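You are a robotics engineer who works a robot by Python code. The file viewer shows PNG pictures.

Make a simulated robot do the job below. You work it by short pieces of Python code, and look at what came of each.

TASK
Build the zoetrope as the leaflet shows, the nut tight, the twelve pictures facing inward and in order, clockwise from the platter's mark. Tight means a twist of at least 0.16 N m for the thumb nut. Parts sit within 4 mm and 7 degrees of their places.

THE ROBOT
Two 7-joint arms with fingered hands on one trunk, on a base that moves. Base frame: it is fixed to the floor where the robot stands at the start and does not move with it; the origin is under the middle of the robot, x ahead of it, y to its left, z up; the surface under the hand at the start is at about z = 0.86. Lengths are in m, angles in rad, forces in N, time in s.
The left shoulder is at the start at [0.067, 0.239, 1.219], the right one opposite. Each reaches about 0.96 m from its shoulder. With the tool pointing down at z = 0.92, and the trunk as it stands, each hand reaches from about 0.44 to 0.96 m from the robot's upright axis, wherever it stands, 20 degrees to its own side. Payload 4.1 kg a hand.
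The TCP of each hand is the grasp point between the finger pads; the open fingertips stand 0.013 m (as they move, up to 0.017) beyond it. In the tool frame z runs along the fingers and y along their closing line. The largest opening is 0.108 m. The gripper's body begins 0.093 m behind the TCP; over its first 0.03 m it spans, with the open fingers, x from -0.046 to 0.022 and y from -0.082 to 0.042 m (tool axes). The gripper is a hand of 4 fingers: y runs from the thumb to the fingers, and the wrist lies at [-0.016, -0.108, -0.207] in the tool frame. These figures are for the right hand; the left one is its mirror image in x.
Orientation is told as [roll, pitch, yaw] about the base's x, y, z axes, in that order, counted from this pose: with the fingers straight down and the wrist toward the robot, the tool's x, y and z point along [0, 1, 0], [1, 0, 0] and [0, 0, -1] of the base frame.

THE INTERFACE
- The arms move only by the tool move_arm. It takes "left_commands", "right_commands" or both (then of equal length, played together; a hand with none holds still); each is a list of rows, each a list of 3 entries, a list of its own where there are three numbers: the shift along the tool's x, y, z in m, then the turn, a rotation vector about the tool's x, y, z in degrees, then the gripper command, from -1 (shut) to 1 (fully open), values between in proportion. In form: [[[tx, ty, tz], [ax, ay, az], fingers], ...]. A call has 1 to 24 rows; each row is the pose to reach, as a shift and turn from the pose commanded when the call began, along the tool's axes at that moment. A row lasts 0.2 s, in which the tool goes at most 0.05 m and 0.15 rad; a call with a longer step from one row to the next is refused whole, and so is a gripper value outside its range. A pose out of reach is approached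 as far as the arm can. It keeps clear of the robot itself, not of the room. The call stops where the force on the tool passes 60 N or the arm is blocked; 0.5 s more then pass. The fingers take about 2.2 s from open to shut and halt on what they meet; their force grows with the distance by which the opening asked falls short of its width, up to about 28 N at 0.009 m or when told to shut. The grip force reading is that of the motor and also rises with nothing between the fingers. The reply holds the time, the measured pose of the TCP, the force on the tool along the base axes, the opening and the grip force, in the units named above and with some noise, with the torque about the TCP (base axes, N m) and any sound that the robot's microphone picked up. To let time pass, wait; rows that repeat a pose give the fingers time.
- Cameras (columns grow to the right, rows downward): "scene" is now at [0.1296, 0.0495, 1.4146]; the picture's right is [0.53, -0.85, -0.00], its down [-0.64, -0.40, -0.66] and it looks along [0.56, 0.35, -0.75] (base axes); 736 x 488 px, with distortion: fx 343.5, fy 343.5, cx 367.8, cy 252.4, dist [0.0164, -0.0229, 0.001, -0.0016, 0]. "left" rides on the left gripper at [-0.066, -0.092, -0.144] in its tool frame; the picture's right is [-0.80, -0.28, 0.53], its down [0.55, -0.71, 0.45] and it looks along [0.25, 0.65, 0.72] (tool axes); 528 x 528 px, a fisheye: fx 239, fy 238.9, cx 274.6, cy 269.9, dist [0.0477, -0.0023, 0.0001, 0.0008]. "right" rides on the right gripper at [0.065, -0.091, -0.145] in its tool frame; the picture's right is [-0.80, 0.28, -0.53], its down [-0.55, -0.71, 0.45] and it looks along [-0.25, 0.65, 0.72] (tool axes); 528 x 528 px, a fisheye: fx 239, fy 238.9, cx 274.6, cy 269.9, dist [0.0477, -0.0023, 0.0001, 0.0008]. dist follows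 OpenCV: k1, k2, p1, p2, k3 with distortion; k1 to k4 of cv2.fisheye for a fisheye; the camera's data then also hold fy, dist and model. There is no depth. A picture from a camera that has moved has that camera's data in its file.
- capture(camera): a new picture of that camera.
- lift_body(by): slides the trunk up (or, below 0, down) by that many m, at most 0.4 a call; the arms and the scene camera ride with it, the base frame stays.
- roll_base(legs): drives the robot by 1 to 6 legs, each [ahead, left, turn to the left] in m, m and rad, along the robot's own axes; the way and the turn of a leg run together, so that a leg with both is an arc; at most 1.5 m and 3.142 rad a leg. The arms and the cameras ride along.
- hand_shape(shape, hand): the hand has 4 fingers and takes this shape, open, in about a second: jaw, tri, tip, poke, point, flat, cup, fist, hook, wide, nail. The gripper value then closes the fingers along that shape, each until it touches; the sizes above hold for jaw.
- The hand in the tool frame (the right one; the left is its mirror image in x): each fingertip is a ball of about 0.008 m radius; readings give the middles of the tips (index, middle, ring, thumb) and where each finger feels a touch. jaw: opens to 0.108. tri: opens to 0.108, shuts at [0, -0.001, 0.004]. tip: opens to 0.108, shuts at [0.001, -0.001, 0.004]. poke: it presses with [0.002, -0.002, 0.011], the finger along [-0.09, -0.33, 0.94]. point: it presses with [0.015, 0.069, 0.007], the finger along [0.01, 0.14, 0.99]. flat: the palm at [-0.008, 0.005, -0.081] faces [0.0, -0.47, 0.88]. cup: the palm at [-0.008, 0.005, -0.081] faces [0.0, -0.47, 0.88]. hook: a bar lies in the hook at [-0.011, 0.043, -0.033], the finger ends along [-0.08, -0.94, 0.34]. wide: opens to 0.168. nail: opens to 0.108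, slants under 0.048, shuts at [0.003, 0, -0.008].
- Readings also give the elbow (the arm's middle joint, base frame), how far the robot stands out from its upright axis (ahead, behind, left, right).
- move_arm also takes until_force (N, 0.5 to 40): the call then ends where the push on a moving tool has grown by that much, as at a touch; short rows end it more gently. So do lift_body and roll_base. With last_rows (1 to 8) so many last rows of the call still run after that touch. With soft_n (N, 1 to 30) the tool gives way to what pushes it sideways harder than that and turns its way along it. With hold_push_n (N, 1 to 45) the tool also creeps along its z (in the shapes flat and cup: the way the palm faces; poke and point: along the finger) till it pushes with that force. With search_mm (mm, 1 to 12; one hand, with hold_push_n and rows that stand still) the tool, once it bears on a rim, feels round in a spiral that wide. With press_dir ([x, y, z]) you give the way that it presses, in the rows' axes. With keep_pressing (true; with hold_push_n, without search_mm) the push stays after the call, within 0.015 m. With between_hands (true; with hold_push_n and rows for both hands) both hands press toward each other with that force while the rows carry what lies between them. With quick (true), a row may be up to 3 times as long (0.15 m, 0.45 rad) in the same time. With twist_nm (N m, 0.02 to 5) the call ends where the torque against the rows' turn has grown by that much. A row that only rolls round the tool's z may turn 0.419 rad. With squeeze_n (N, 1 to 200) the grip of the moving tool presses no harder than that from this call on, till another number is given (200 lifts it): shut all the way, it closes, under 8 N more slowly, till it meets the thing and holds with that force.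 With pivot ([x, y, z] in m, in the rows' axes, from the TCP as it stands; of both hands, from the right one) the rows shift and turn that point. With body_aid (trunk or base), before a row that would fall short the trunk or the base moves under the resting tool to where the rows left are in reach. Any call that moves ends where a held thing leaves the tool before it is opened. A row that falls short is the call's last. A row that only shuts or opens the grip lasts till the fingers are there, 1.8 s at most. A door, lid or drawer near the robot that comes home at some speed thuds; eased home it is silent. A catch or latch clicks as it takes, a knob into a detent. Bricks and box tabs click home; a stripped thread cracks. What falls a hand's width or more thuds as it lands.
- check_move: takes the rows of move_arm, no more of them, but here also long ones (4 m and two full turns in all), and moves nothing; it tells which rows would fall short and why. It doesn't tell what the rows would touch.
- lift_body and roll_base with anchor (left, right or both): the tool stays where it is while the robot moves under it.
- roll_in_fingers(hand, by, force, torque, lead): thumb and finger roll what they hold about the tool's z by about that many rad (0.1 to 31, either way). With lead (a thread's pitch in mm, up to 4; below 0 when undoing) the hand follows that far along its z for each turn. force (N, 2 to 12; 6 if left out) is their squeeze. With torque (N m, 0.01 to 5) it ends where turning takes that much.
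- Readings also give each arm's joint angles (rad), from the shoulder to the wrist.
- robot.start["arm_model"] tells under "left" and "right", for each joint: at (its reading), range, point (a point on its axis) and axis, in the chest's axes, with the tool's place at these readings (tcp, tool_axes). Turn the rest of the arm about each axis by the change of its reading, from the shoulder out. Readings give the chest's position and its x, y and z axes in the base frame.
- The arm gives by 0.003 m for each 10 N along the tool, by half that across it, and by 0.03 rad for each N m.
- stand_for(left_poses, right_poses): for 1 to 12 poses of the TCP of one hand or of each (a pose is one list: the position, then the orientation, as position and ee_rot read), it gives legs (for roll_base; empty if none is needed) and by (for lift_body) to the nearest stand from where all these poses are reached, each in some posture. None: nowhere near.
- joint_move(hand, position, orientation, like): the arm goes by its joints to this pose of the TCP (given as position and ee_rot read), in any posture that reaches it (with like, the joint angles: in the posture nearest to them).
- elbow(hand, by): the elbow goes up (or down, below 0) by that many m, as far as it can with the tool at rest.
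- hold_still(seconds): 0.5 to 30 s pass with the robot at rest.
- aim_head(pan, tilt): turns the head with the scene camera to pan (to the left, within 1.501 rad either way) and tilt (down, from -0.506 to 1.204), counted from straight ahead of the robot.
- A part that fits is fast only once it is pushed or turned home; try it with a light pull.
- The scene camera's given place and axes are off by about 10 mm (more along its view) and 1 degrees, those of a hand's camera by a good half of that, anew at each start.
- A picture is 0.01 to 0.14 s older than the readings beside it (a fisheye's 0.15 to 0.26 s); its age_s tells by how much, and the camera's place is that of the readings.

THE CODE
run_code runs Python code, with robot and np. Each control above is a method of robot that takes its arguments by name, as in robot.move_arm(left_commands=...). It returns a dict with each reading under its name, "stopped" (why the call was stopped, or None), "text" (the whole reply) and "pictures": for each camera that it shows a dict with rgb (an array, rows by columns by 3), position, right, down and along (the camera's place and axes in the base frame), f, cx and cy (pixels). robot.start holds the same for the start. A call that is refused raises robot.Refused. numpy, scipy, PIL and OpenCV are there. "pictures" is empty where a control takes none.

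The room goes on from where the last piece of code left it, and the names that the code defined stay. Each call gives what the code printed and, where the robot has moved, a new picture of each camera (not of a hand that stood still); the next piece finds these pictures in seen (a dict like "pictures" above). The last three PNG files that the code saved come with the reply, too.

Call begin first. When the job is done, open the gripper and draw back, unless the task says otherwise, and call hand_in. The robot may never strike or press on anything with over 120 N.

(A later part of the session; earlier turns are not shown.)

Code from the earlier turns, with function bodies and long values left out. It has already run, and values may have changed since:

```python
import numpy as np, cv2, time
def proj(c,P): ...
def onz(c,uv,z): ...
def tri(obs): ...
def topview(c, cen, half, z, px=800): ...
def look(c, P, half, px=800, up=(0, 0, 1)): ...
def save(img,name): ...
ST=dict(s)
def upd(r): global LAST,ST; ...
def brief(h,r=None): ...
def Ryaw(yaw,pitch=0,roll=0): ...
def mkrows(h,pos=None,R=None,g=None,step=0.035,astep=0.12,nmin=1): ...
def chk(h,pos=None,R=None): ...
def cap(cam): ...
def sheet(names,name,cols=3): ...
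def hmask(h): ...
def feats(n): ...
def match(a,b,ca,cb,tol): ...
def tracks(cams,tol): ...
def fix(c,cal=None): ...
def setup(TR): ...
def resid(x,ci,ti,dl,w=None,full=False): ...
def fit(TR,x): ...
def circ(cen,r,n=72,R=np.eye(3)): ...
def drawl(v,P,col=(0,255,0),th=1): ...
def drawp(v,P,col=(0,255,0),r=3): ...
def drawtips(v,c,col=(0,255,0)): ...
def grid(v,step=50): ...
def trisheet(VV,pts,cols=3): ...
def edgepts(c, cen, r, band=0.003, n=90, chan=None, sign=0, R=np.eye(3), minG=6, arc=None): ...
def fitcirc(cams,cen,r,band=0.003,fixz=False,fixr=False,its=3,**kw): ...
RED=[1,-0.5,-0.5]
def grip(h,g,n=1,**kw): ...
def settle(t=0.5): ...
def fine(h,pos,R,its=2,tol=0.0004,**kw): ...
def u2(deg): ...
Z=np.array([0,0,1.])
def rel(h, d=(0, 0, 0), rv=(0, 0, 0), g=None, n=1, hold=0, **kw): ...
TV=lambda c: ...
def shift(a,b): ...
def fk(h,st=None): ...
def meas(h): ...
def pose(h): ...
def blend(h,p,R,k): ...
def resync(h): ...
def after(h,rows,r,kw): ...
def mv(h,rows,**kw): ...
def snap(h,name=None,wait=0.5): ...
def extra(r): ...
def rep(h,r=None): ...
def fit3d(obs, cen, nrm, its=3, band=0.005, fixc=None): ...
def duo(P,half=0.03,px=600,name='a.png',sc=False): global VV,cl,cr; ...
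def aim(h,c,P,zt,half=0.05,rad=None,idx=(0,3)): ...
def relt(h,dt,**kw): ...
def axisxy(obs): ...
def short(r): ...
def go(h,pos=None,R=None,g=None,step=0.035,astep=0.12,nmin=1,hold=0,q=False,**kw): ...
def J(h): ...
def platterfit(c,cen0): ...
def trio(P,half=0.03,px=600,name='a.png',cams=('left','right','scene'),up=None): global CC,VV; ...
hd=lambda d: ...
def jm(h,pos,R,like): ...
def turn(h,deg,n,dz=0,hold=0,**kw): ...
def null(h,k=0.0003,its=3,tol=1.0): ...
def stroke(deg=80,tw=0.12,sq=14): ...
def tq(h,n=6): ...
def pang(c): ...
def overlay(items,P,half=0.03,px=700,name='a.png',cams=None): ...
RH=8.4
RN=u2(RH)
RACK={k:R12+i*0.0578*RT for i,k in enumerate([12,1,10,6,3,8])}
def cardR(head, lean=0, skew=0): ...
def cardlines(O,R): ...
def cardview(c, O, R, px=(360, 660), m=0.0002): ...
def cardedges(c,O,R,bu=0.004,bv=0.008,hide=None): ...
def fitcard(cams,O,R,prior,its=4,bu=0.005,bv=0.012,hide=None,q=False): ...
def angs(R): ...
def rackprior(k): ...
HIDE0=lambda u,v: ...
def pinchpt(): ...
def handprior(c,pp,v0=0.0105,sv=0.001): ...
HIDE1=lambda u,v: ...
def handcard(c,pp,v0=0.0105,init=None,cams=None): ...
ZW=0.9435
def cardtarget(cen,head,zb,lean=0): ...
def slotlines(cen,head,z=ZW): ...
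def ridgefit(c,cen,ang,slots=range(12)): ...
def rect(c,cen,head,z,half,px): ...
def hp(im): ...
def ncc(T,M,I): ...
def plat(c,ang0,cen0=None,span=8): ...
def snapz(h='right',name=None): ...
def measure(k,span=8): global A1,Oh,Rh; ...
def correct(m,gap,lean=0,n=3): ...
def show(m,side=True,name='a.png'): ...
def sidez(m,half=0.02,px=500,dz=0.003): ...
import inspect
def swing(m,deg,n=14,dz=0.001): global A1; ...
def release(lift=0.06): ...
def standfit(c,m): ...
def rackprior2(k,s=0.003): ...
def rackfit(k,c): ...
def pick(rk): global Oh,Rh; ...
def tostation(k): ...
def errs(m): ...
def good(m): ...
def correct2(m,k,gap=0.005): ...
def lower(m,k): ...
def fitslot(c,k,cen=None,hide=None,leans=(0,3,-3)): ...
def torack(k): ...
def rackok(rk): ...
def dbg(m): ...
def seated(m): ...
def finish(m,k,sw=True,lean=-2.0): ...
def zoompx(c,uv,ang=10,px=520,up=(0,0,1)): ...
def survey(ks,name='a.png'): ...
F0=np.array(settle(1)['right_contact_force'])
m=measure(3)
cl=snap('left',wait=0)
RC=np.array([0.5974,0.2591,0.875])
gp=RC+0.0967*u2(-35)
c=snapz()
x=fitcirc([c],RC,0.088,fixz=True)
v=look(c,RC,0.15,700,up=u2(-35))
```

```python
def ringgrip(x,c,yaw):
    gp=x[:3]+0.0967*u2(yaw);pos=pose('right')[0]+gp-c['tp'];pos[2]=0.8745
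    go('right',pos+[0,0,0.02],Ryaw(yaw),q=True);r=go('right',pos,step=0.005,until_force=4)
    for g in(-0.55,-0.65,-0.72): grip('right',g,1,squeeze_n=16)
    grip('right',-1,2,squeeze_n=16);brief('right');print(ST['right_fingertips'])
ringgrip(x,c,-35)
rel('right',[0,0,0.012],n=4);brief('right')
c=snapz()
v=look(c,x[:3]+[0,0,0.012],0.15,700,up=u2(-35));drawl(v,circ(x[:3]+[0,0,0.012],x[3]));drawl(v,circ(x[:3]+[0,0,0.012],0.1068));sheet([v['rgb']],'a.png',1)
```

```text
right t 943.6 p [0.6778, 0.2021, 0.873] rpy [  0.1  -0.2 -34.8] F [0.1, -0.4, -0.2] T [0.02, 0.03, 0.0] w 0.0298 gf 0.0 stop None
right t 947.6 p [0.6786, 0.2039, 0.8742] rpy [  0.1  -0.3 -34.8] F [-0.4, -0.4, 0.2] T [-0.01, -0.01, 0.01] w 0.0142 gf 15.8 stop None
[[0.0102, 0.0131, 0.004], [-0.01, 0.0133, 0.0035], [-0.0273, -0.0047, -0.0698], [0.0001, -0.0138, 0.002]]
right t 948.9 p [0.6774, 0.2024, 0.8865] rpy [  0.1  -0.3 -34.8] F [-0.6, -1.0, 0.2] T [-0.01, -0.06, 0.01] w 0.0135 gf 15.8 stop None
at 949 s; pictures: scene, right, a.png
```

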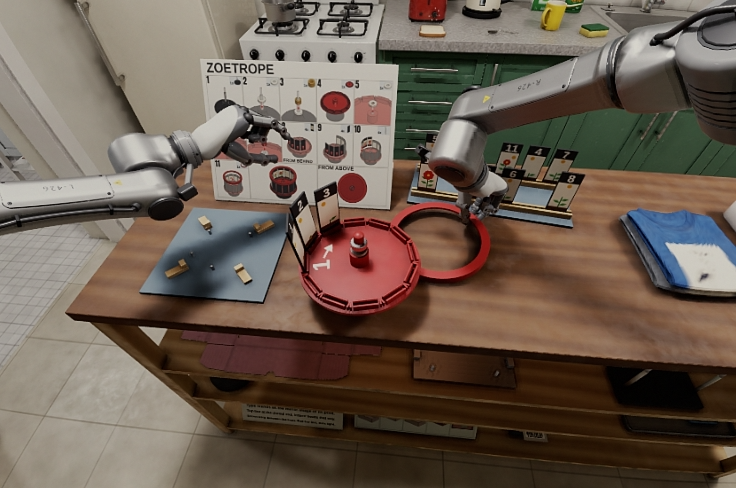

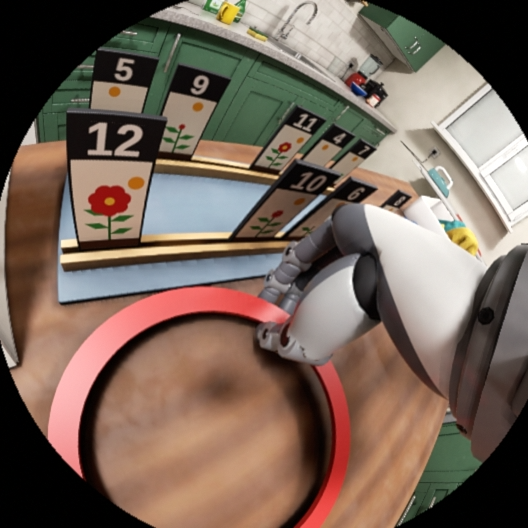

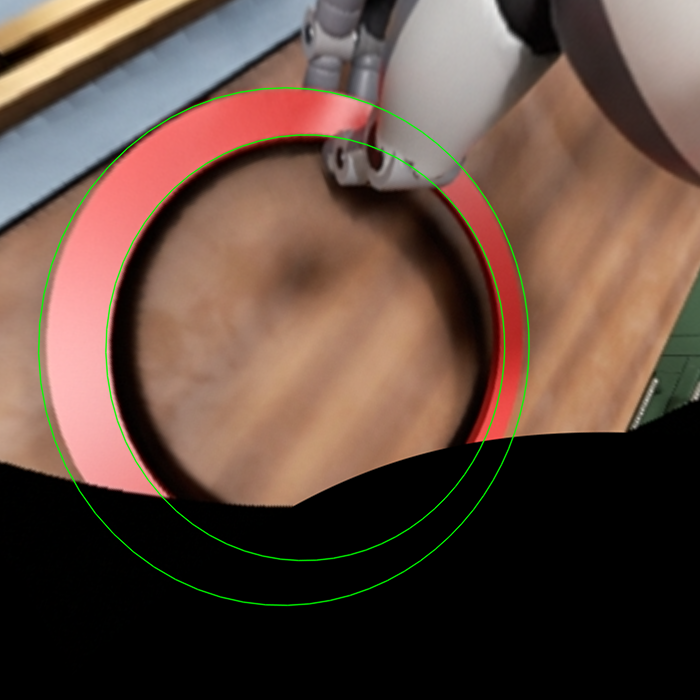

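```python
rel('right',[0,0,0.012],n=3)
rel('right',[-0.005,-0.07,0],n=6)
rel('right',[0,0,0.06],n=5)
def ringfit(cams,cen,nrm=(0,0,1),band=0.005):
    obs=[]
    for c in cams: obs+=[(c,0.0885,0,dict(chan=RED,sign=1)),(c,0.1068,0,dict(chan=RED,sign=-1))]
    return fit3d(obs,cen,nrm,band=band)
print(RED)
c=snapz();cen=c['tp']-0.0967*u2(-35)+[0,0,-0.004]
cn,Rn=ringfit([c],cen);cn,Rn=ringfit([c],cn,Rn[:,2],band=0.003)
RGc=c['tR'].T@(cn-c['tp']);RGn=c['tR'].T@Rn[:,2];print(RGc,RGn);brief('right')
v=look(c,cn,0.15,700,up=u2(-35));drawl(v,circ(cn,0.0885,R=Rn));drawl(v,circ(cn,0.1068,R=Rn));sheet([v['rgb']],'a.png',1)
```

```text
[1, -0.5, -0.5]
fit3d [0.5924 0.1881 0.9509] normal [-0.049  0.051  0.998] n 92 med 0.3
fit3d [0.5924 0.1881 0.951 ] normal [-0.049  0.05   0.998] n 93 med 0.26
[-0.0022 -0.0972  0.0074] [ 0.0107 -0.0717 -0.9974]
right t 954.4 p [0.6725, 0.1341, 0.9585] rpy [ -0.1   0.2 -34.8] F [0.5, 0.3, -1.4] T [-0.03, -0.05, -0.02] w 0.0127 gf 16.3 stop None
at 954 s; pictures: scene, right, a.png
```

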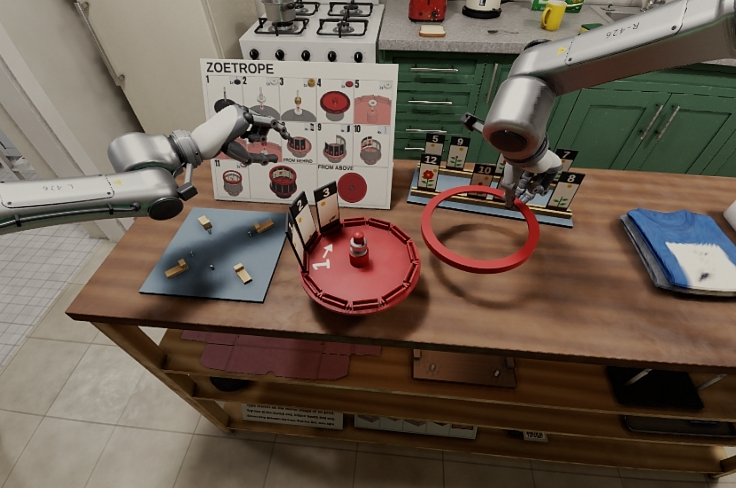

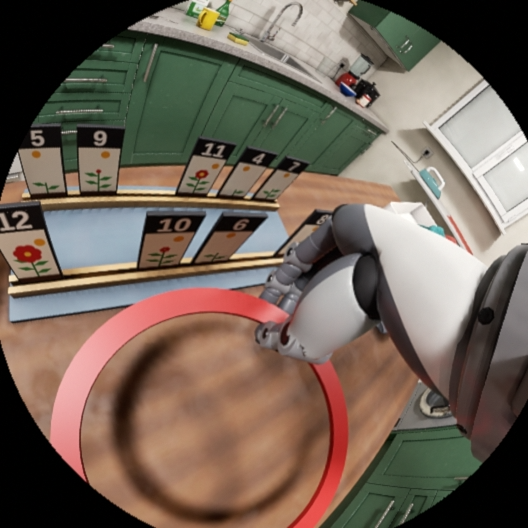

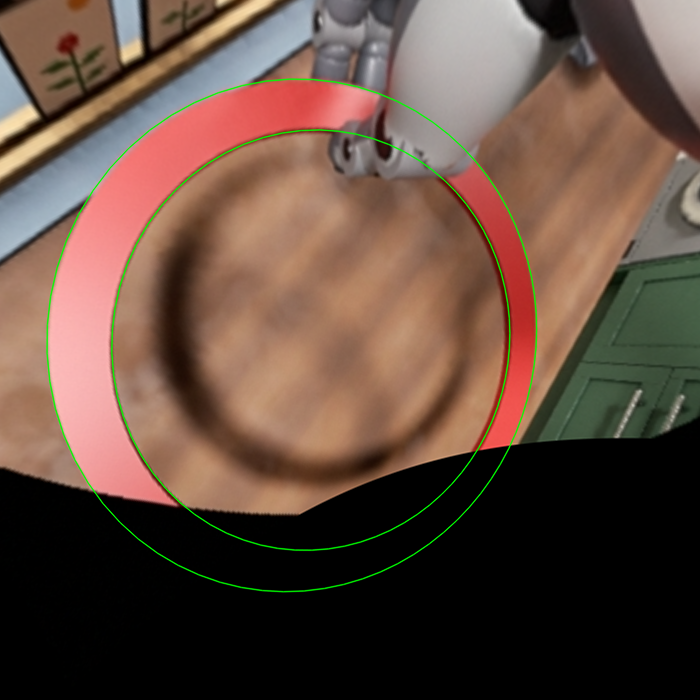

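```python
def ringnow(band=0.004):
    global RGc,RGn
    c=snapz();cn,Rn=ringfit([c],c['tp']+c['tR']@RGc,c['tR']@RGn,band=band)
    RGc=c['tR'].T@(cn-c['tp']);RGn=c['tR'].T@Rn[:,2];print('in hand',RGc,'sag %.1f'%np.degrees(np.arcsin(-RGn[1])),'w',ST['right_gripper_width'])
    return c,cn,Rn
settle(3);ringnow()
go('right',[0.66,0.134,1.15],Ryaw(-35,4),step=0.025)
c,cn,Rn=ringnow()
cl=snap('left',wait=0);sheet([look(cl,cn,0.14,800)['rgb']],'a.png',1)
```

```text
fit3d [0.5914 0.1865 0.9513] normal [-0.053  0.035  0.998] n 93 med 0.27
in hand [-0.0041 -0.097   0.0072] sag 3.8 w 0.0125
right t 960.7 p [0.6578, 0.1346, 1.15] rpy [  0.    4.1 -35.2] F [0.7, -0.3, -1.1] T [-0.03, -0.07, 0.0] w 0.0127 gf 16.0 stop None
fit3d [0.5773 0.189  1.1485] normal [ 0.001 -0.008  1.   ] n 92 med 0.26
in hand [-0.0033 -0.0971  0.0078] sag 3.8 w 0.0129
at 961 s; pictures: scene, right, a.png
```

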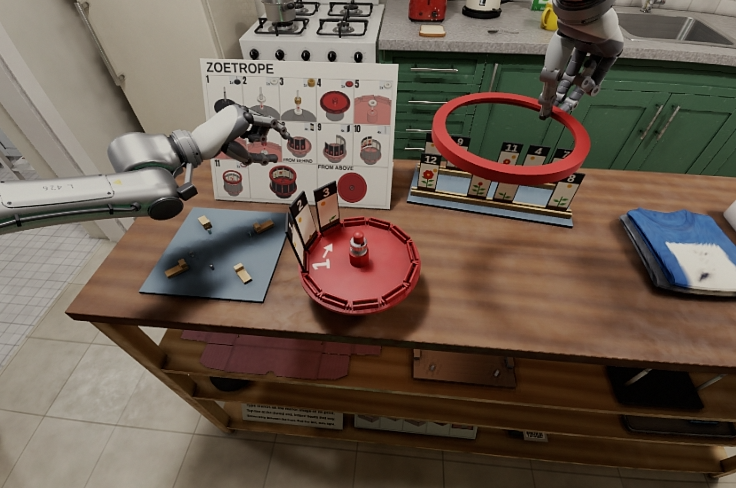

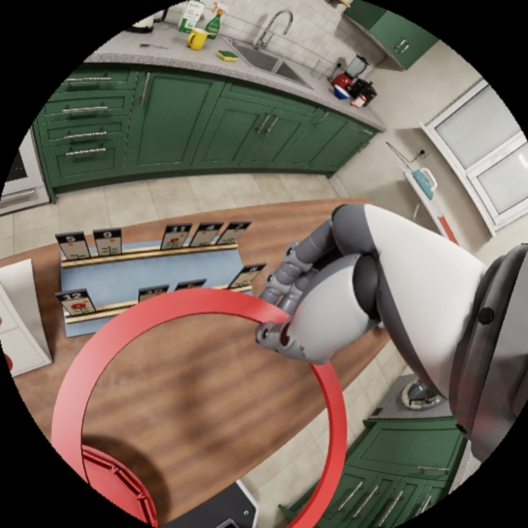

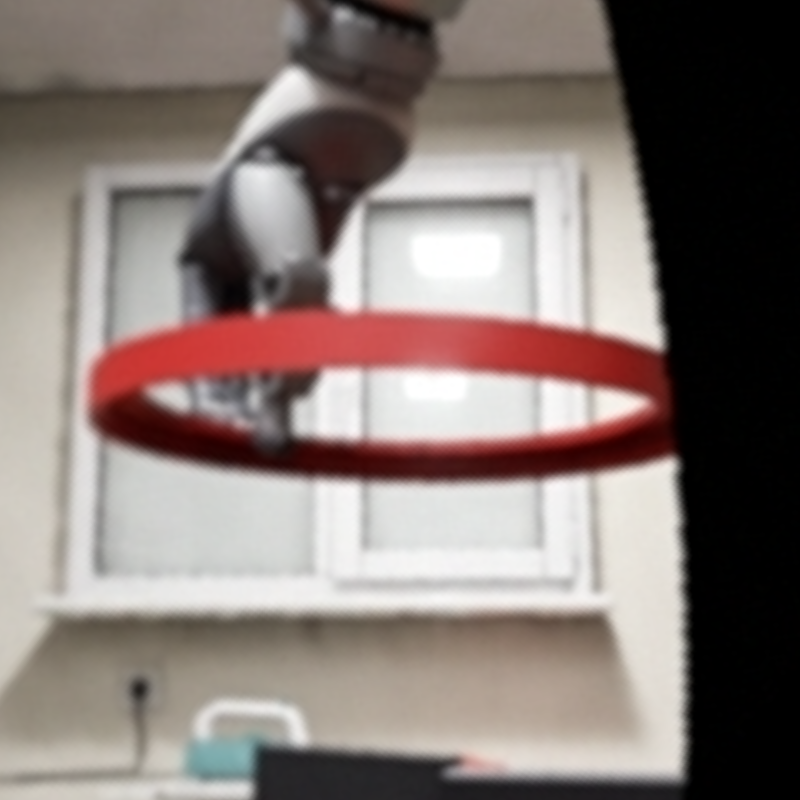

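```python
go('right',[0.612,0.37,1.15],Ryaw(-35,4),step=0.025);J('right')
c,cn,Rn=ringnow()
cl=snap('left','RU1',wait=0)
def gam(im,g=0.5): return (255*(im/255.)**g).astype(np.uint8)
d=cn-cl['position'];d[2]=0;d/=np.linalg.norm(d)
sheet([gam(look(cl,cn,0.13,750)['rgb'],0.7),gam(look(cl,cn-0.097*d+[0,0,-0.008],0.04,750)['rgb']),gam(look(cl,cn+0.097*np.cross(Z,d)+[0,0,-0.008],0.045,750)['rgb']),gam(look(cl,cn+0.097*d+[0,0,-0.008],0.05,750)['rgb'])],'a.png',2)
```

```text
right t 963.9 p [0.6133, 0.3711, 1.1503] rpy [ -0.1   4.1 -35.3] F [-0.2, -0.6, -0.5] T [-0.03, -0.04, -0.01] w 0.0137 gf 15.7 stop None
right q [2.08, 0.384, -1.897, 0.923, -1.363, 1.55, -1.393] elbow [0.4001, 0.1008, 1.415]
fit3d [0.5332 0.4256 1.1478] normal [-0.017  0.014  1.   ] n 91 med 0.37
in hand [-0.0017 -0.0975  0.009 ] sag 5.4 w 0.0132
at 964 s; pictures: scene, right, a.png
```

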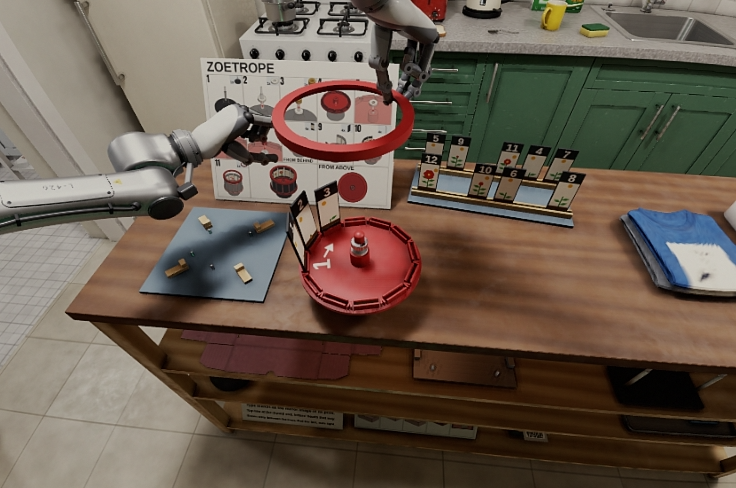

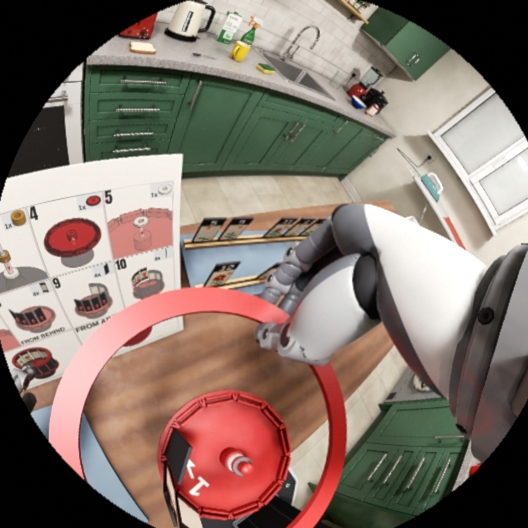

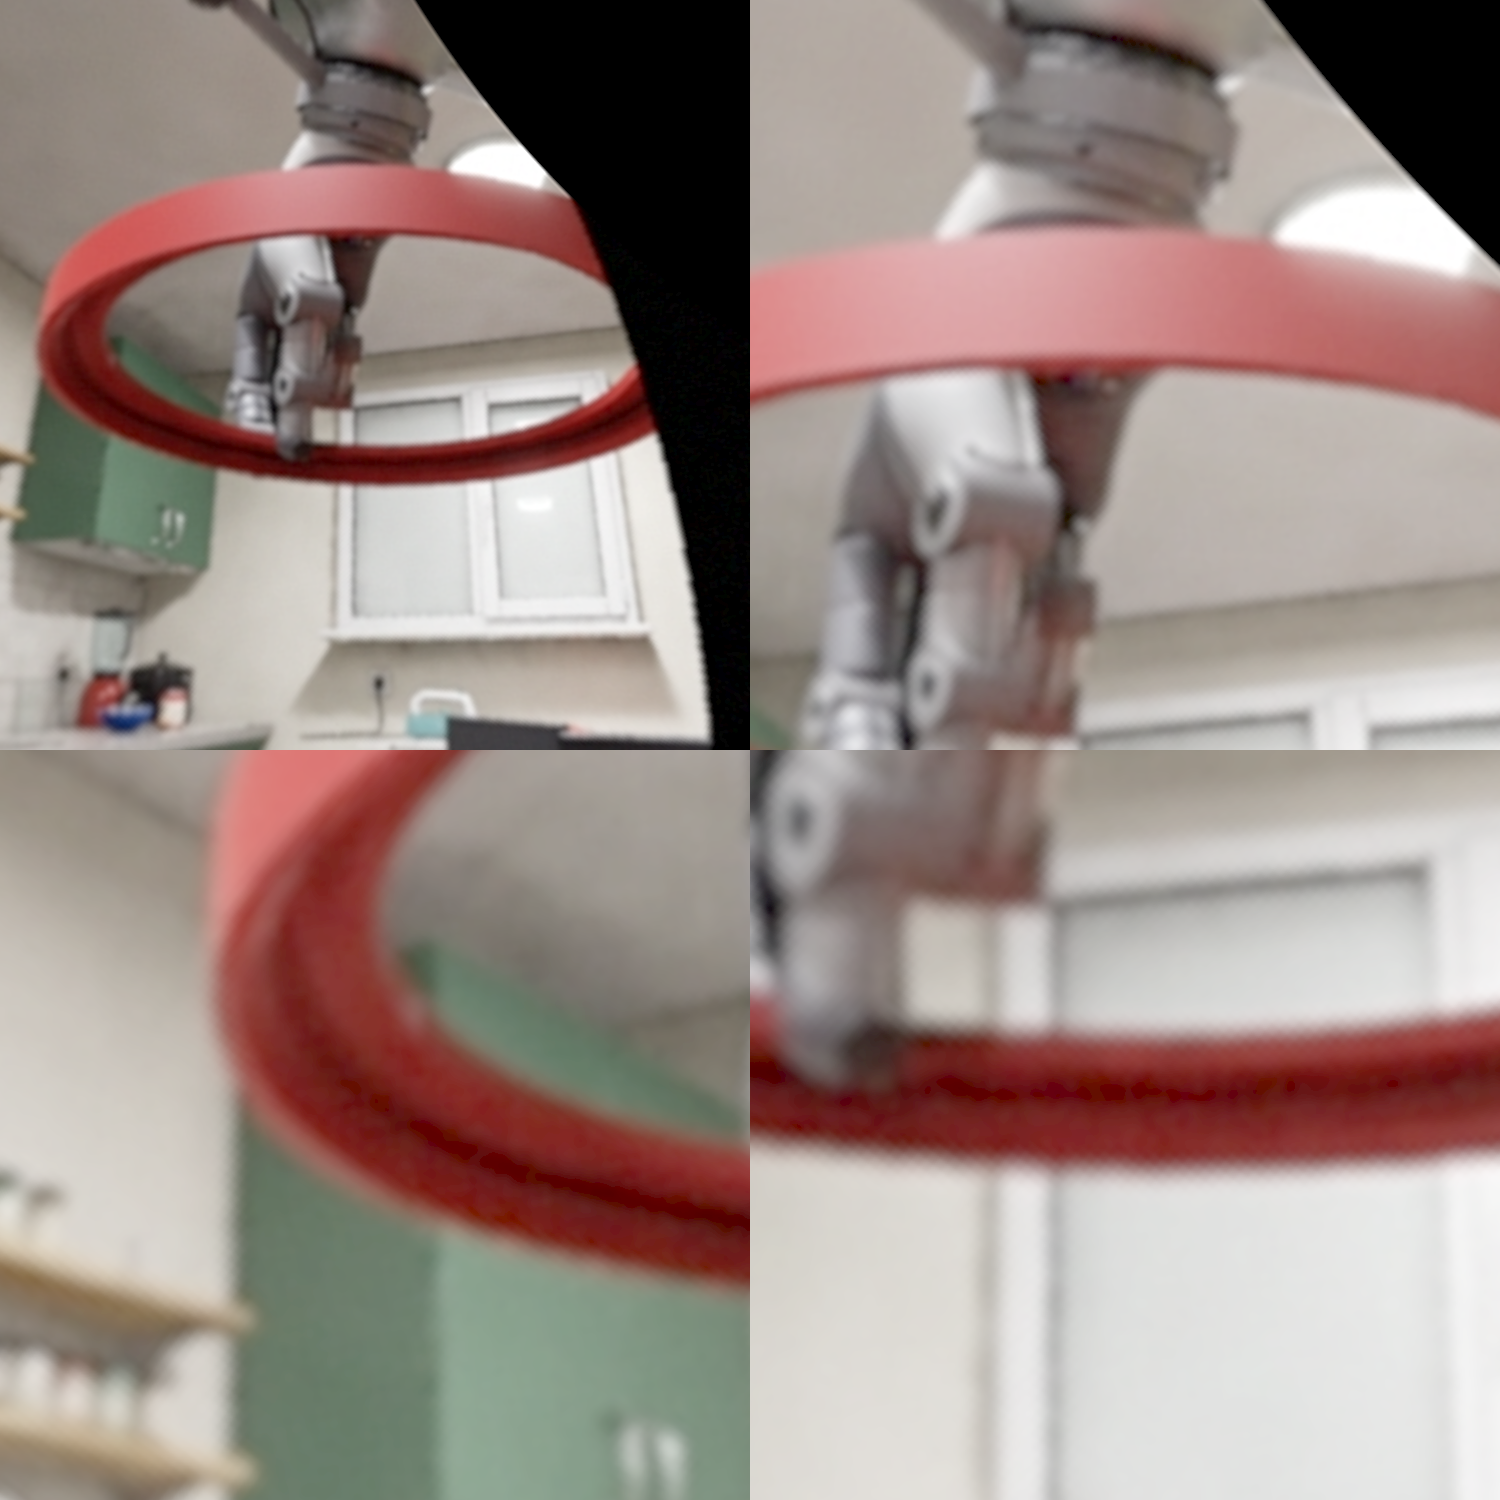

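```python
RP=np.array([0.580,0.170,0.875]);gp=RP+0.0967*u2(-35)
go('right',[gp[0],gp[1],1.15],Ryaw(-35,4.5),step=0.025,q=True)
go('right',[gp[0],gp[1],0.90],step=0.025)
c,cn,Rn=ringnow()
r=go('right',[gp[0],gp[1],0.8745],step=0.004,until_force=3)
c,cn,Rn=ringnow()
```

```text
right t 969.8 p [0.6598, 0.1148, 0.9002] rpy [ -0.1   4.6 -35.1] F [0.3, -0.2, -0.6] T [-0.02, -0.04, 0.02] w 0.0135 gf 16.0 stop None
fit3d [0.5771 0.1677 0.8993] normal [-0.015 -0.015  1.   ] n 98 med 0.16
in hand [-0.0055 -0.0976  0.0082] sag 4.8 w 0.0131
right t 972.2 p [0.6604, 0.1132, 0.8748] rpy [ -0.1   4.6 -35.1] F [-0.7, -1.0, -0.8] T [-0.04, -0.01, 0.02] w 0.0125 gf 16.2 stop None
fit3d [0.5775 0.1662 0.876 ] normal [ 0.012 -0.011  1.   ] n 99 med 0.23
in hand [-0.0059 -0.0973  0.0064] sag 3.7 w 0.0132
at 973 s; pictures: scene, right
```

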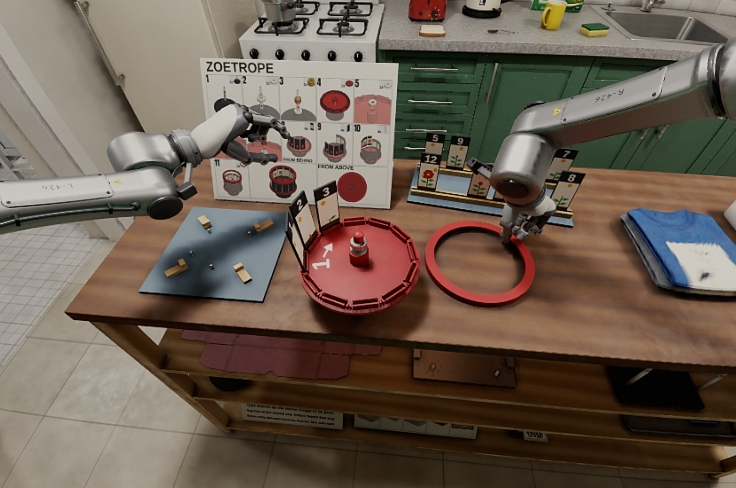

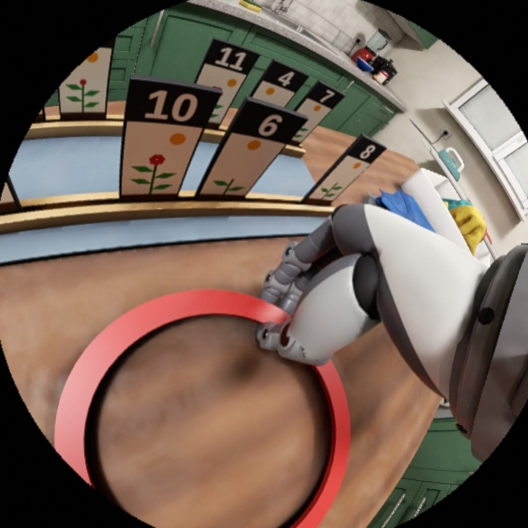

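```python
rel('right',[0,0,-0.001],n=1)
for g in(-0.68,-0.55,-0.4): grip('right',g,1,squeeze_n=12)
rel('right',[0,0,0.03],n=3)
c=snapz();RPx=fitcirc([c],RP+[-0.002,-0.003,0],0.0885,fixz=True,band=0.005)
rel('right',[-0.01,0,0.17],n=6)
def torack(k,via=True):
    p=pose('right')[0];go('right',[p[0],p[1],1.10],g=-0.4,q=True)
    t=RACK[k]+0.002*RN
    if via: go('right',[0.62,0.29,1.10],Ryaw(20,-4),q=True)
    go('right',[t[0],t[1],1.08],Ryaw(RH,-4),q=True);go('right',t+[0,0,0.045],q=True)
    c=snapz();O,R,info=rackfit(k,c)
    v=look(c,O+[0,0,-0.04],0.07,500,up=RN)
    for L_ in cardlines(O,R): drawl(v,L_)
    return dict(c=c,O=O,R=R,info=info,v=v['rgb'],k=k)
rk=torack(4,via=False);print(rackok(rk));J('right')
ims=[rk['v']]
if rackok(rk): ims.append(pick(rk))
sheet(ims,'a.png',2)
```

```text
circ [0.5765 0.1652 0.875  0.0894] n 59 med 0.11
rack 4 dO n,t,z [-5.  -0.3  0.4] ang [ 8.6 -3.5  0. ] {'cnt': [[16, 9, 9, 14]], 'med': 0.14, 'prior': array([-0.3,  0.6,  0.2,  0.8])}
True
right q [1.599, 0.866, -1.784, 0.805, -1.461, 0.721, -2.616] elbow [0.474, -0.1151, 1.2913]
right t 988.4 p [0.8693, 0.1081, 0.9707] rpy [ 0.  -4.2  8.5] F [-0.3, 0.5, -0.6] T [-0.02, 0.02, -0.01] w 0.0 gf 12.1 stop None
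right t 989.9 p [0.8671, 0.1075, 1.0011] rpy [ 0.  -4.2  8.5] F [-0.9, -0.5, 0.1] T [0.0, 0.01, 0.01] w 0.0 gf 11.7 stop None
in hand [-0.0007 -0.0053 -0.0067] [ 2.5 -0.7  1.4] {'cnt': [[16, 9, 4, 14]], 'med': 0.05, 'prior': array([-0.2, -0.3, -0. ])} w 0.0 gf 11.7
at 992 s; pictures: scene, right, a.png
```

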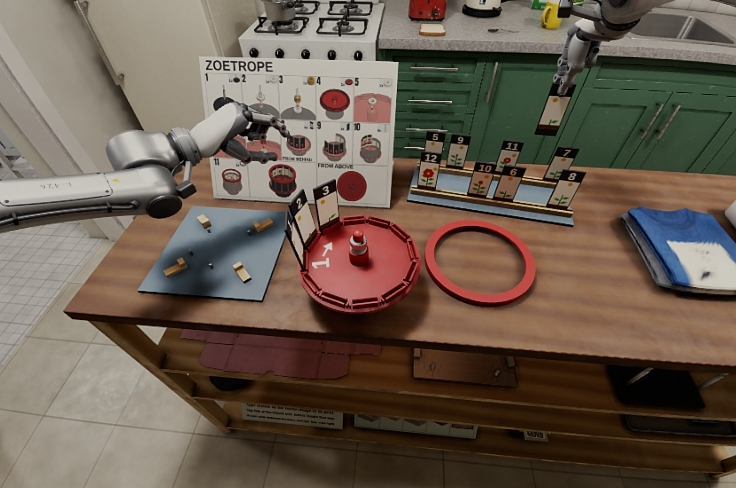

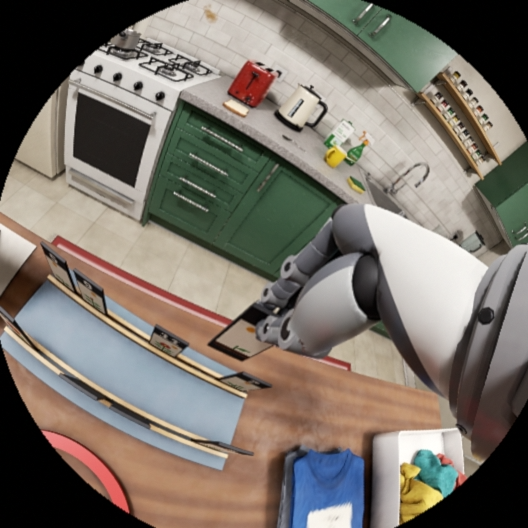

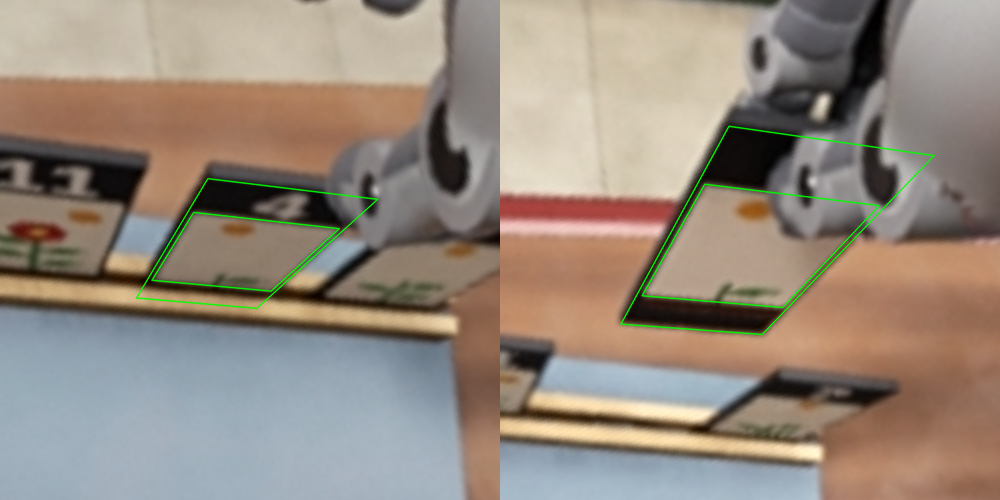

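```python
def correct2(m,k,gap=0.005,gain=0.8):
    e=errs(m);h=m['h'];dR=cardR(h)@m['R'].T
    if abs(e[2])<0.9 and abs(e[3])<1.0 and abs(e[4])<0.8: dR=np.eye(3)
    tp=m['c']['tp'];Bd=m['S']-0.0003*u2(h)+0.0004*u2(h+90)+[0,0,ZW+gap]
    Bd[:2]=m['B'][:2]+gain*(Bd[:2]-m['B'][:2])
    p0,R0=pose('right');p=p0+Bd+dR@(tp-m['B'])-tp;R=dR@R0
    go('right',p+[0,0,0.02],R,step=0.015,q=True,hold=1);go('right',p,R,step=0.01,q=True)
    return measure(k)
def place(k,sw=True):
    global m
    m=tostation(k)
    for i in range(5):
        if good(m): break
        m=correct2(m,k)
    if not good(m): show(m);print('NOT ALIGNED');return False
    m=lower(m,k)
    if not seated(m): show(m);print('NOT SEATED');return False
    sheet([finish(m,k,sw,lean=-2.5)],'a.png',1);return True
A1=119.4
place(4)
```

```text
card 4 slot head 29.5 err rad -0.4 tan -0.8 gap 7.7 ang [0.5 0.2 0.1] {'cnt': [[16, 9, 3, 14]], 'med': 0.07, 'prior': array([-0.4,  0.5, -1. ])} q [0.98 0.95 0.95] dc [-0.4  0.1] cen [0.4396 0.3648]
card 4 slot head 29.4 err rad 1.3 tan 1.4 gap 5.2 ang [ 3.7 -1.  -0.2] {'cnt': [[16, 9, 3, 14]], 'med': 0.1, 'prior': array([-0.6,  0.6, -1.2])} q [0.98 0.96 0.96] dc [-0.3 -0.1] cen [0.4378 0.3646]
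card 4 slot head 29.4 err rad -2.1 tan -0.1 gap 5.7 ang [-2.2  1.1  0.5] {'cnt': [[16, 9, 3, 14]], 'med': 0.05, 'prior': array([-0.8, -0.2, -0.1])} q [0.96 0.96 0.96] dc [-0.4 -0.1] cen [0.4387 0.3647]
card 4 slot head 29.4 err rad 0.1 tan -1.1 gap 4.6 ang [-0.4  0.2  0.5] {'cnt': [[16, 9, 3, 14]], 'med': 0.06, 'prior': array([-0.7,  0.2, -0.6])} q [0.98 0.96 0.96] dc [-0.3  0. ] cen [0.439  0.3638]
card 4 slot head 29.3 err rad -0.2 tan 1.1 gap 4.7 ang [-0.4  0.1  0.4] {'cnt': [[16, 9, 3, 14]], 'med': 0.06, 'prior': array([-0.9, -0.4,  0.1])} q [0.97 0.96 0.96] dc [-0.1 -0.1] cen [0.4377 0.3642]
right t 1013.0 p [0.5237, 0.4148, 1.0334] rpy [ 1.4 -3.8 25.4] F [0.8, -0.4, 1.6] T [0.0, 0.0, -0.01] w 0.0 gf 11.9 stop None
card 4 slot head 29.5 err rad -0.6 tan 0.9 gap -10.8 ang [-1.1  0.2  0.8] {'cnt': [[16, 9, 3, 14]], 'med': 0.1, 'prior': array([-0.7,  0.6, -1.3])} q [0.94 0.96 0.96] dc [-0.  -0.1] cen [0.4374 0.3637]
right t 1017.0 p [0.4867, 0.4504, 1.0353] rpy [ 1.5 -3.6 55.7] F [0.4, -0.5, 0.5] T [-0.01, -0.01, 0.01] w 0.0 gf 12.3 stop None
card 4 slot head 60.4 err rad -1.4 tan -0.3 gap -10.4 ang [-2.3  0.4  0.9] {'cnt': [[16, 9, 3, 14]], 'med': 0.06, 'prior': array([-1. ,  0.2, -0.2])} q [0.6  0.93 0.95] dc [0.8 1.3] cen [0.4385 0.365 ]
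card 4 slot head 60.3 err rad -1.3 tan -0.5 gap -11.6 ang [-1.7 -2.6  0.5] {'cnt': [[16, 9, 3, 14]], 'med': 0.09, 'prior': array([-1. ,  0.1, -0.3])} q [0.6  0.9  0.95] dc [0.6 1.5] cen [0.4387 0.3651]
A1 149.36698338710343 [0.4369 0.3646]
slot 2 lean 6.9 top r 107.8 {'cnt': [[16, 16, 14, 14]], 'med': 0.09, 'prior': array([ 0.4, -1.4, -1. , -0.9, -2.1])}
slot 3 lean 2.4 top r 99.5 {'cnt': [[16, 16, 13, 14]], 'med': 0.1, 'prior': array([ 0.1, -1.1, -0.9,  0.3, -1.5])}
slot 4 lean -3.0 top r 89.3 {'cnt': [[16, 9, 9, 14]], 'med': 0.12, 'prior': array([-0.2, -1.4, -0.2,  0.9, -2.2])}
at 1026 s; pictures: scene, right, a.png
```

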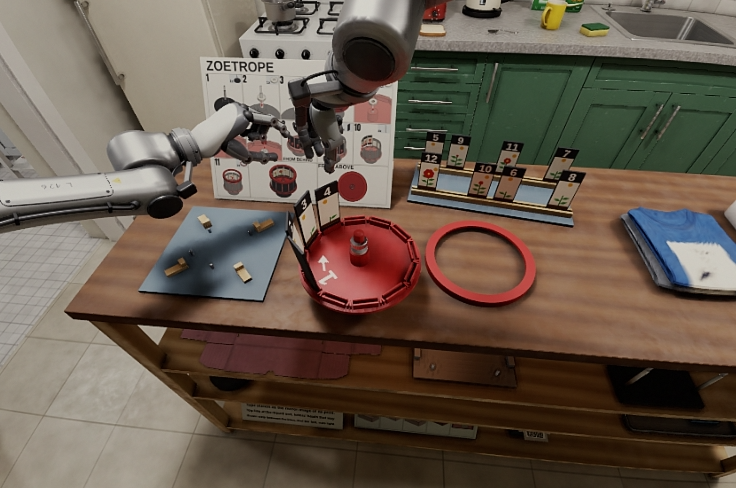

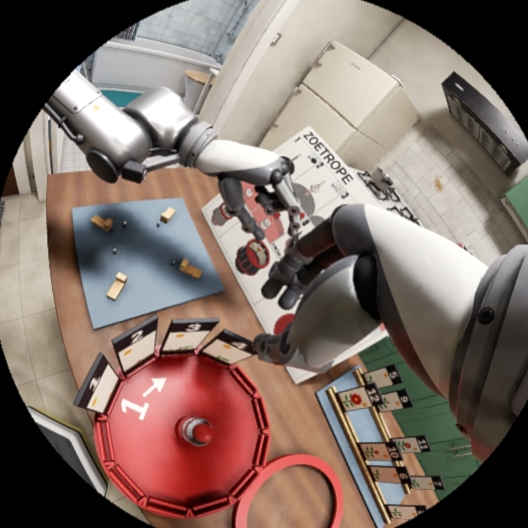

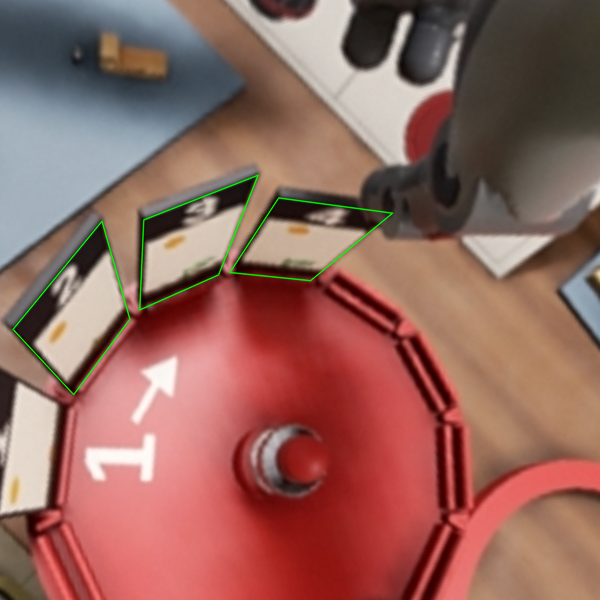

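```python
A1=149.4
t=RACK[5]+0.002*RN
for z in(1.10,1.02,0.9695): chk('right',[t[0],t[1],z],Ryaw(RH,-4))
print([ (k,ST[k]) for k in ST if 'chest' in k or 'base' in k])
```

```text
every row is in reach
right fingertips at the last pose, as now bent (base frame): [[0.852, 0.348, 1.097], [0.855, 0.33, 1.097], [0.823, 0.307, 1.159], [0.809, 0.332, 1.095]]
every row is in reach
right fingertips at the last pose, as now bent (base frame): [[0.852, 0.348, 1.017], [0.855, 0.33, 1.017], [0.823, 0.308, 1.079], [0.809, 0.332, 1.015]]
every row is in reach
right fingertips at the last pose, as now bent (base frame): [[0.852, 0.348, 0.966], [0.855, 0.33, 0.966], [0.823, 0.308, 1.028], [0.809, 0.332, 0.964]]
[('chest position', [-0.0559, 0.1438, 1.2126]), ('chest axes', [[0.9518, 0.3066, -0.0045], [-0.3066, 0.9518, -0.0017], [0.0038, 0.003, 1.0]])]
at 1026 s; pictures: scene
```

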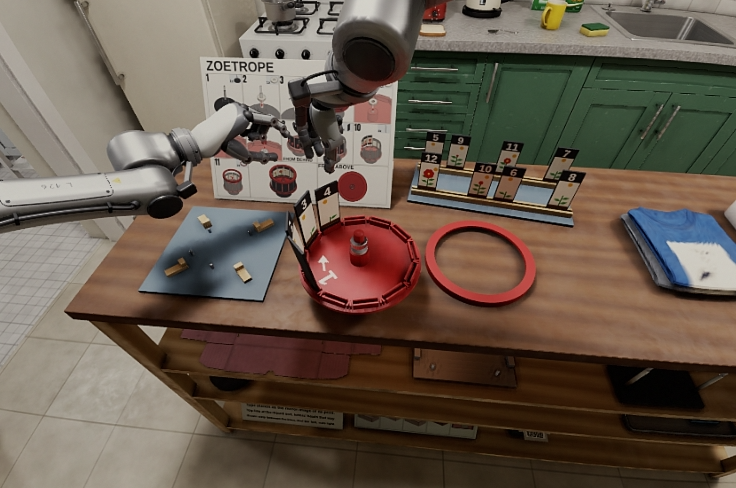

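```python
rk=torack(5);print(rackok(rk));J('right');print(rk['c']['position'])
cs=snap('scene',wait=0);cl=snap('left',wait=0)
sheet([rk['v'],look(cs,rk['c']['position'],0.15,500)['rgb'],look(cl,rk['c']['position'],0.15,500)['rgb']],'a.png',3)
```

```text
rack 5 dO n,t,z [-2.7 -0.1  0.5] ang [ 8.6 -3.4  0. ] {'cnt': [[16, 7, 10, 14]], 'med': 0.09, 'prior': array([-0.2,  0.5,  0.2,  2.2])}
True
right q [1.655, 0.33, -1.789, 0.318, -1.422, 0.864, -2.553] elbow [0.4532, 0.0863, 1.2535]
[0.7236 0.3846 1.1627]
at 1034 s; pictures: scene, right, a.png
```

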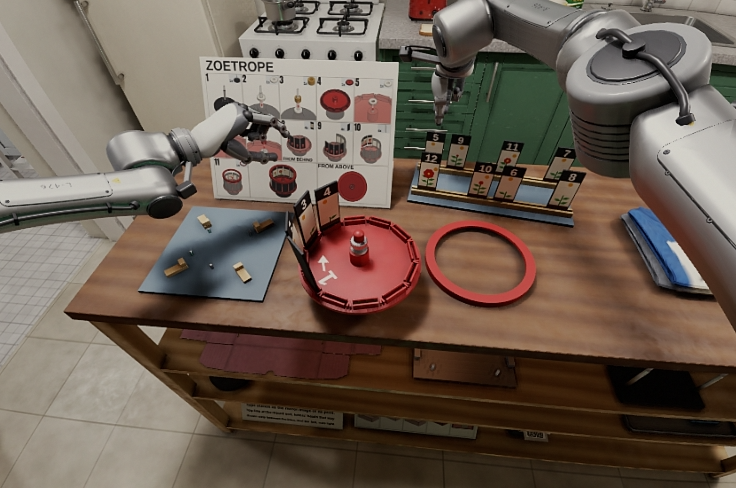

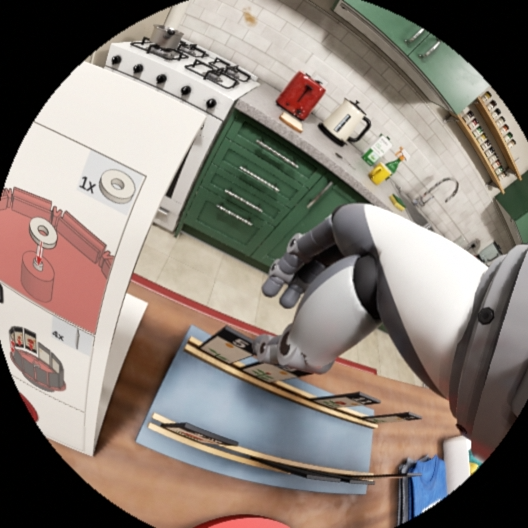

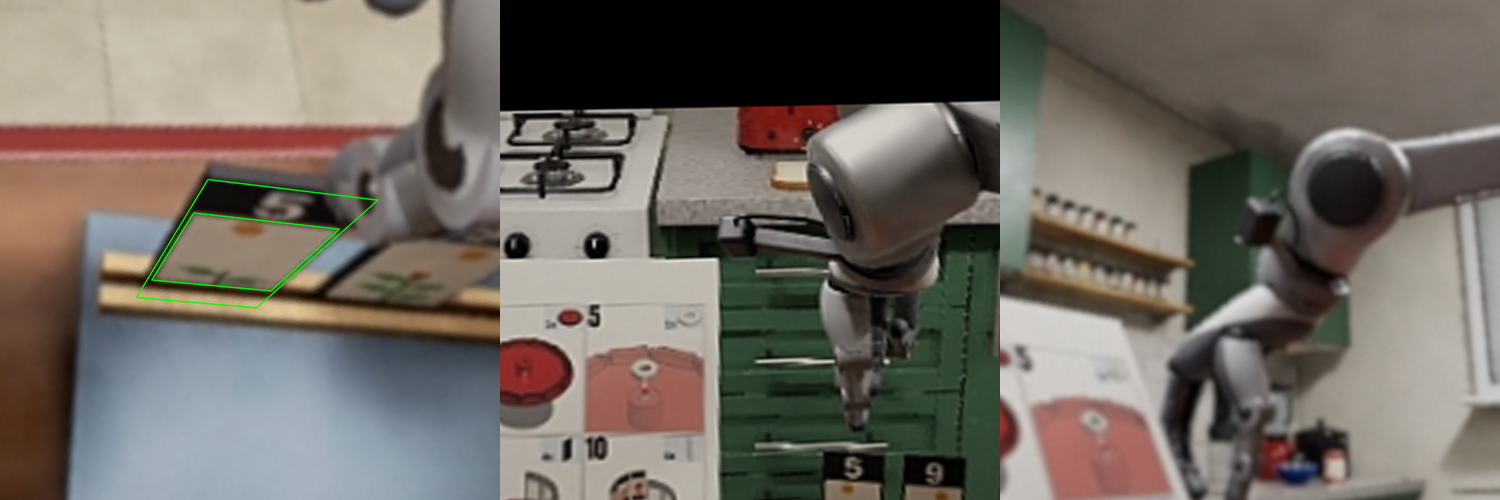

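```python
im=pick(rk);save(im,'b.png')
place(5)
```

```text
right t 1039.1 p [0.8348, 0.3375, 0.9681] rpy [ 0.1 -3.9  8.4] F [-0.5, 0.2, 0.6] T [-0.06, -0.02, 0.02] w 0.0029 gf 12.0 stop None
right t 1041.3 p [0.8344, 0.3365, 1.0] rpy [ 0.2 -3.9  8.4] F [0.3, -0.2, 0.4] T [0.01, 0.0, 0.02] w 0.0022 gf 12.2 stop None
in hand [-0.0008 -0.0033 -0.0078] [-5.1 -0.2  0.1] {'cnt': [[16, 9, 5, 11]], 'med': 0.06, 'prior': array([-1.3,  0.5, -0.1])} w 0.0022 gf 11.3
card 5 slot head 29.1 err rad -2.9 tan 0.4 gap 6.9 ang [-0.   1.3  0.9] {'cnt': [[16, 9, 4, 14]], 'med': 0.04, 'prior': array([-1.3,  0.8, -0.8])} q [0.95 0.95 0.95] dc [-0.1 -0.2] cen [0.4386 0.3641]
card 5 slot head 29.3 err rad -1.1 tan 1.3 gap 4.6 ang [ 0.2  0.1 -0.5] {'cnt': [[16, 9, 4, 14]], 'med': 0.05, 'prior': array([-1.3,  0.8, -0.8])} q [0.92 0.95 0.95] dc [ 0.  -0.4] cen [0.4388 0.3632]
card 5 slot head 29.2 err rad -1.5 tan 0.2 gap 6.3 ang [ 0.2  0.5 -0.4] {'cnt': [[16, 9, 4, 14]], 'med': 0.04, 'prior': array([-1.3,  0.8, -0.9])} q [0.92 0.95 0.96] dc [ 0.  -0.2] cen [0.4388 0.364 ]
card 5 slot head 29.1 err rad -0.0 tan 0.3 gap 4.8 ang [ 0.2  0.4 -0.4] {'cnt': [[16, 9, 4, 14]], 'med': 0.05, 'prior': array([-1.3,  0.8, -0.9])} q [0.92 0.95 0.95] dc [-0.1 -0.2] cen [0.4389 0.3645]
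right t 1060.7 p [0.5246, 0.4123, 1.0316] rpy [ 1.1 -5.  34.4] F [0.8, 0.6, 1.2] T [-0.03, -0.01, 0.01] w 0.0023 gf 12.4 stop None
card 5 slot head 28.3 err rad -0.3 tan 0.0 gap -12.8 ang [0.8 0.4 0.5] {'cnt': [[16, 9, 4, 14]], 'med': 0.05, 'prior': array([-1.3,  1. , -1.2])} q [0.92 0.95 0.95] dc [ 0.  -0.2] cen [0.4384 0.3622]
right t 1064.5 p [0.4864, 0.4489, 1.0323] rpy [ 0.7 -5.  66.3] F [-0.4, 0.6, 1.3] T [-0.03, -0.05, 0.0] w 0.0038 gf 12.2 stop None
card 5 slot head 59.5 err rad -0.7 tan -0.3 gap -11.6 ang [-0.1  0.   0.6] {'cnt': [[16, 9, 4, 12]], 'med': 0.07, 'prior': array([-1.2,  1. , -0.5])} q [0.68 0.91 0.94] dc [0.7 0.1] cen [0.4392 0.3641]
card 5 slot head 59.3 err rad -0.3 tan -0.3 gap -12.1 ang [-0.5 -2.2  0.6] {'cnt': [[16, 9, 4, 13]], 'med': 0.08, 'prior': array([-1.2,  0.9, -0.5])} q [0.65 0.93 0.94] dc [0.5 0.3] cen [0.4378 0.3634]
A1 179.37153549608524 [0.4384 0.3647]
slot 3 lean 3.1 top r 101.0 {'cnt': [[16, 16, 14, 14]], 'med': 0.08, 'prior': array([-0.1, -0.7,  0.8,  0.2, -0.3])}
slot 4 lean -4.8 top r 86.4 {'cnt': [[16, 14, 14, 13]], 'med': 0.14, 'prior': array([-0.1, -0.3,  1.7,  1.2, -0.3])}
slot 5 lean -4.1 top r 87.6 {'cnt': [[16, 9, 9, 14]], 'med': 0.09, 'prior': array([-0.2, -0.5,  1.2,  1.7, -0.4])}
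at 1074 s; pictures: scene, right, b.png, a.png
```

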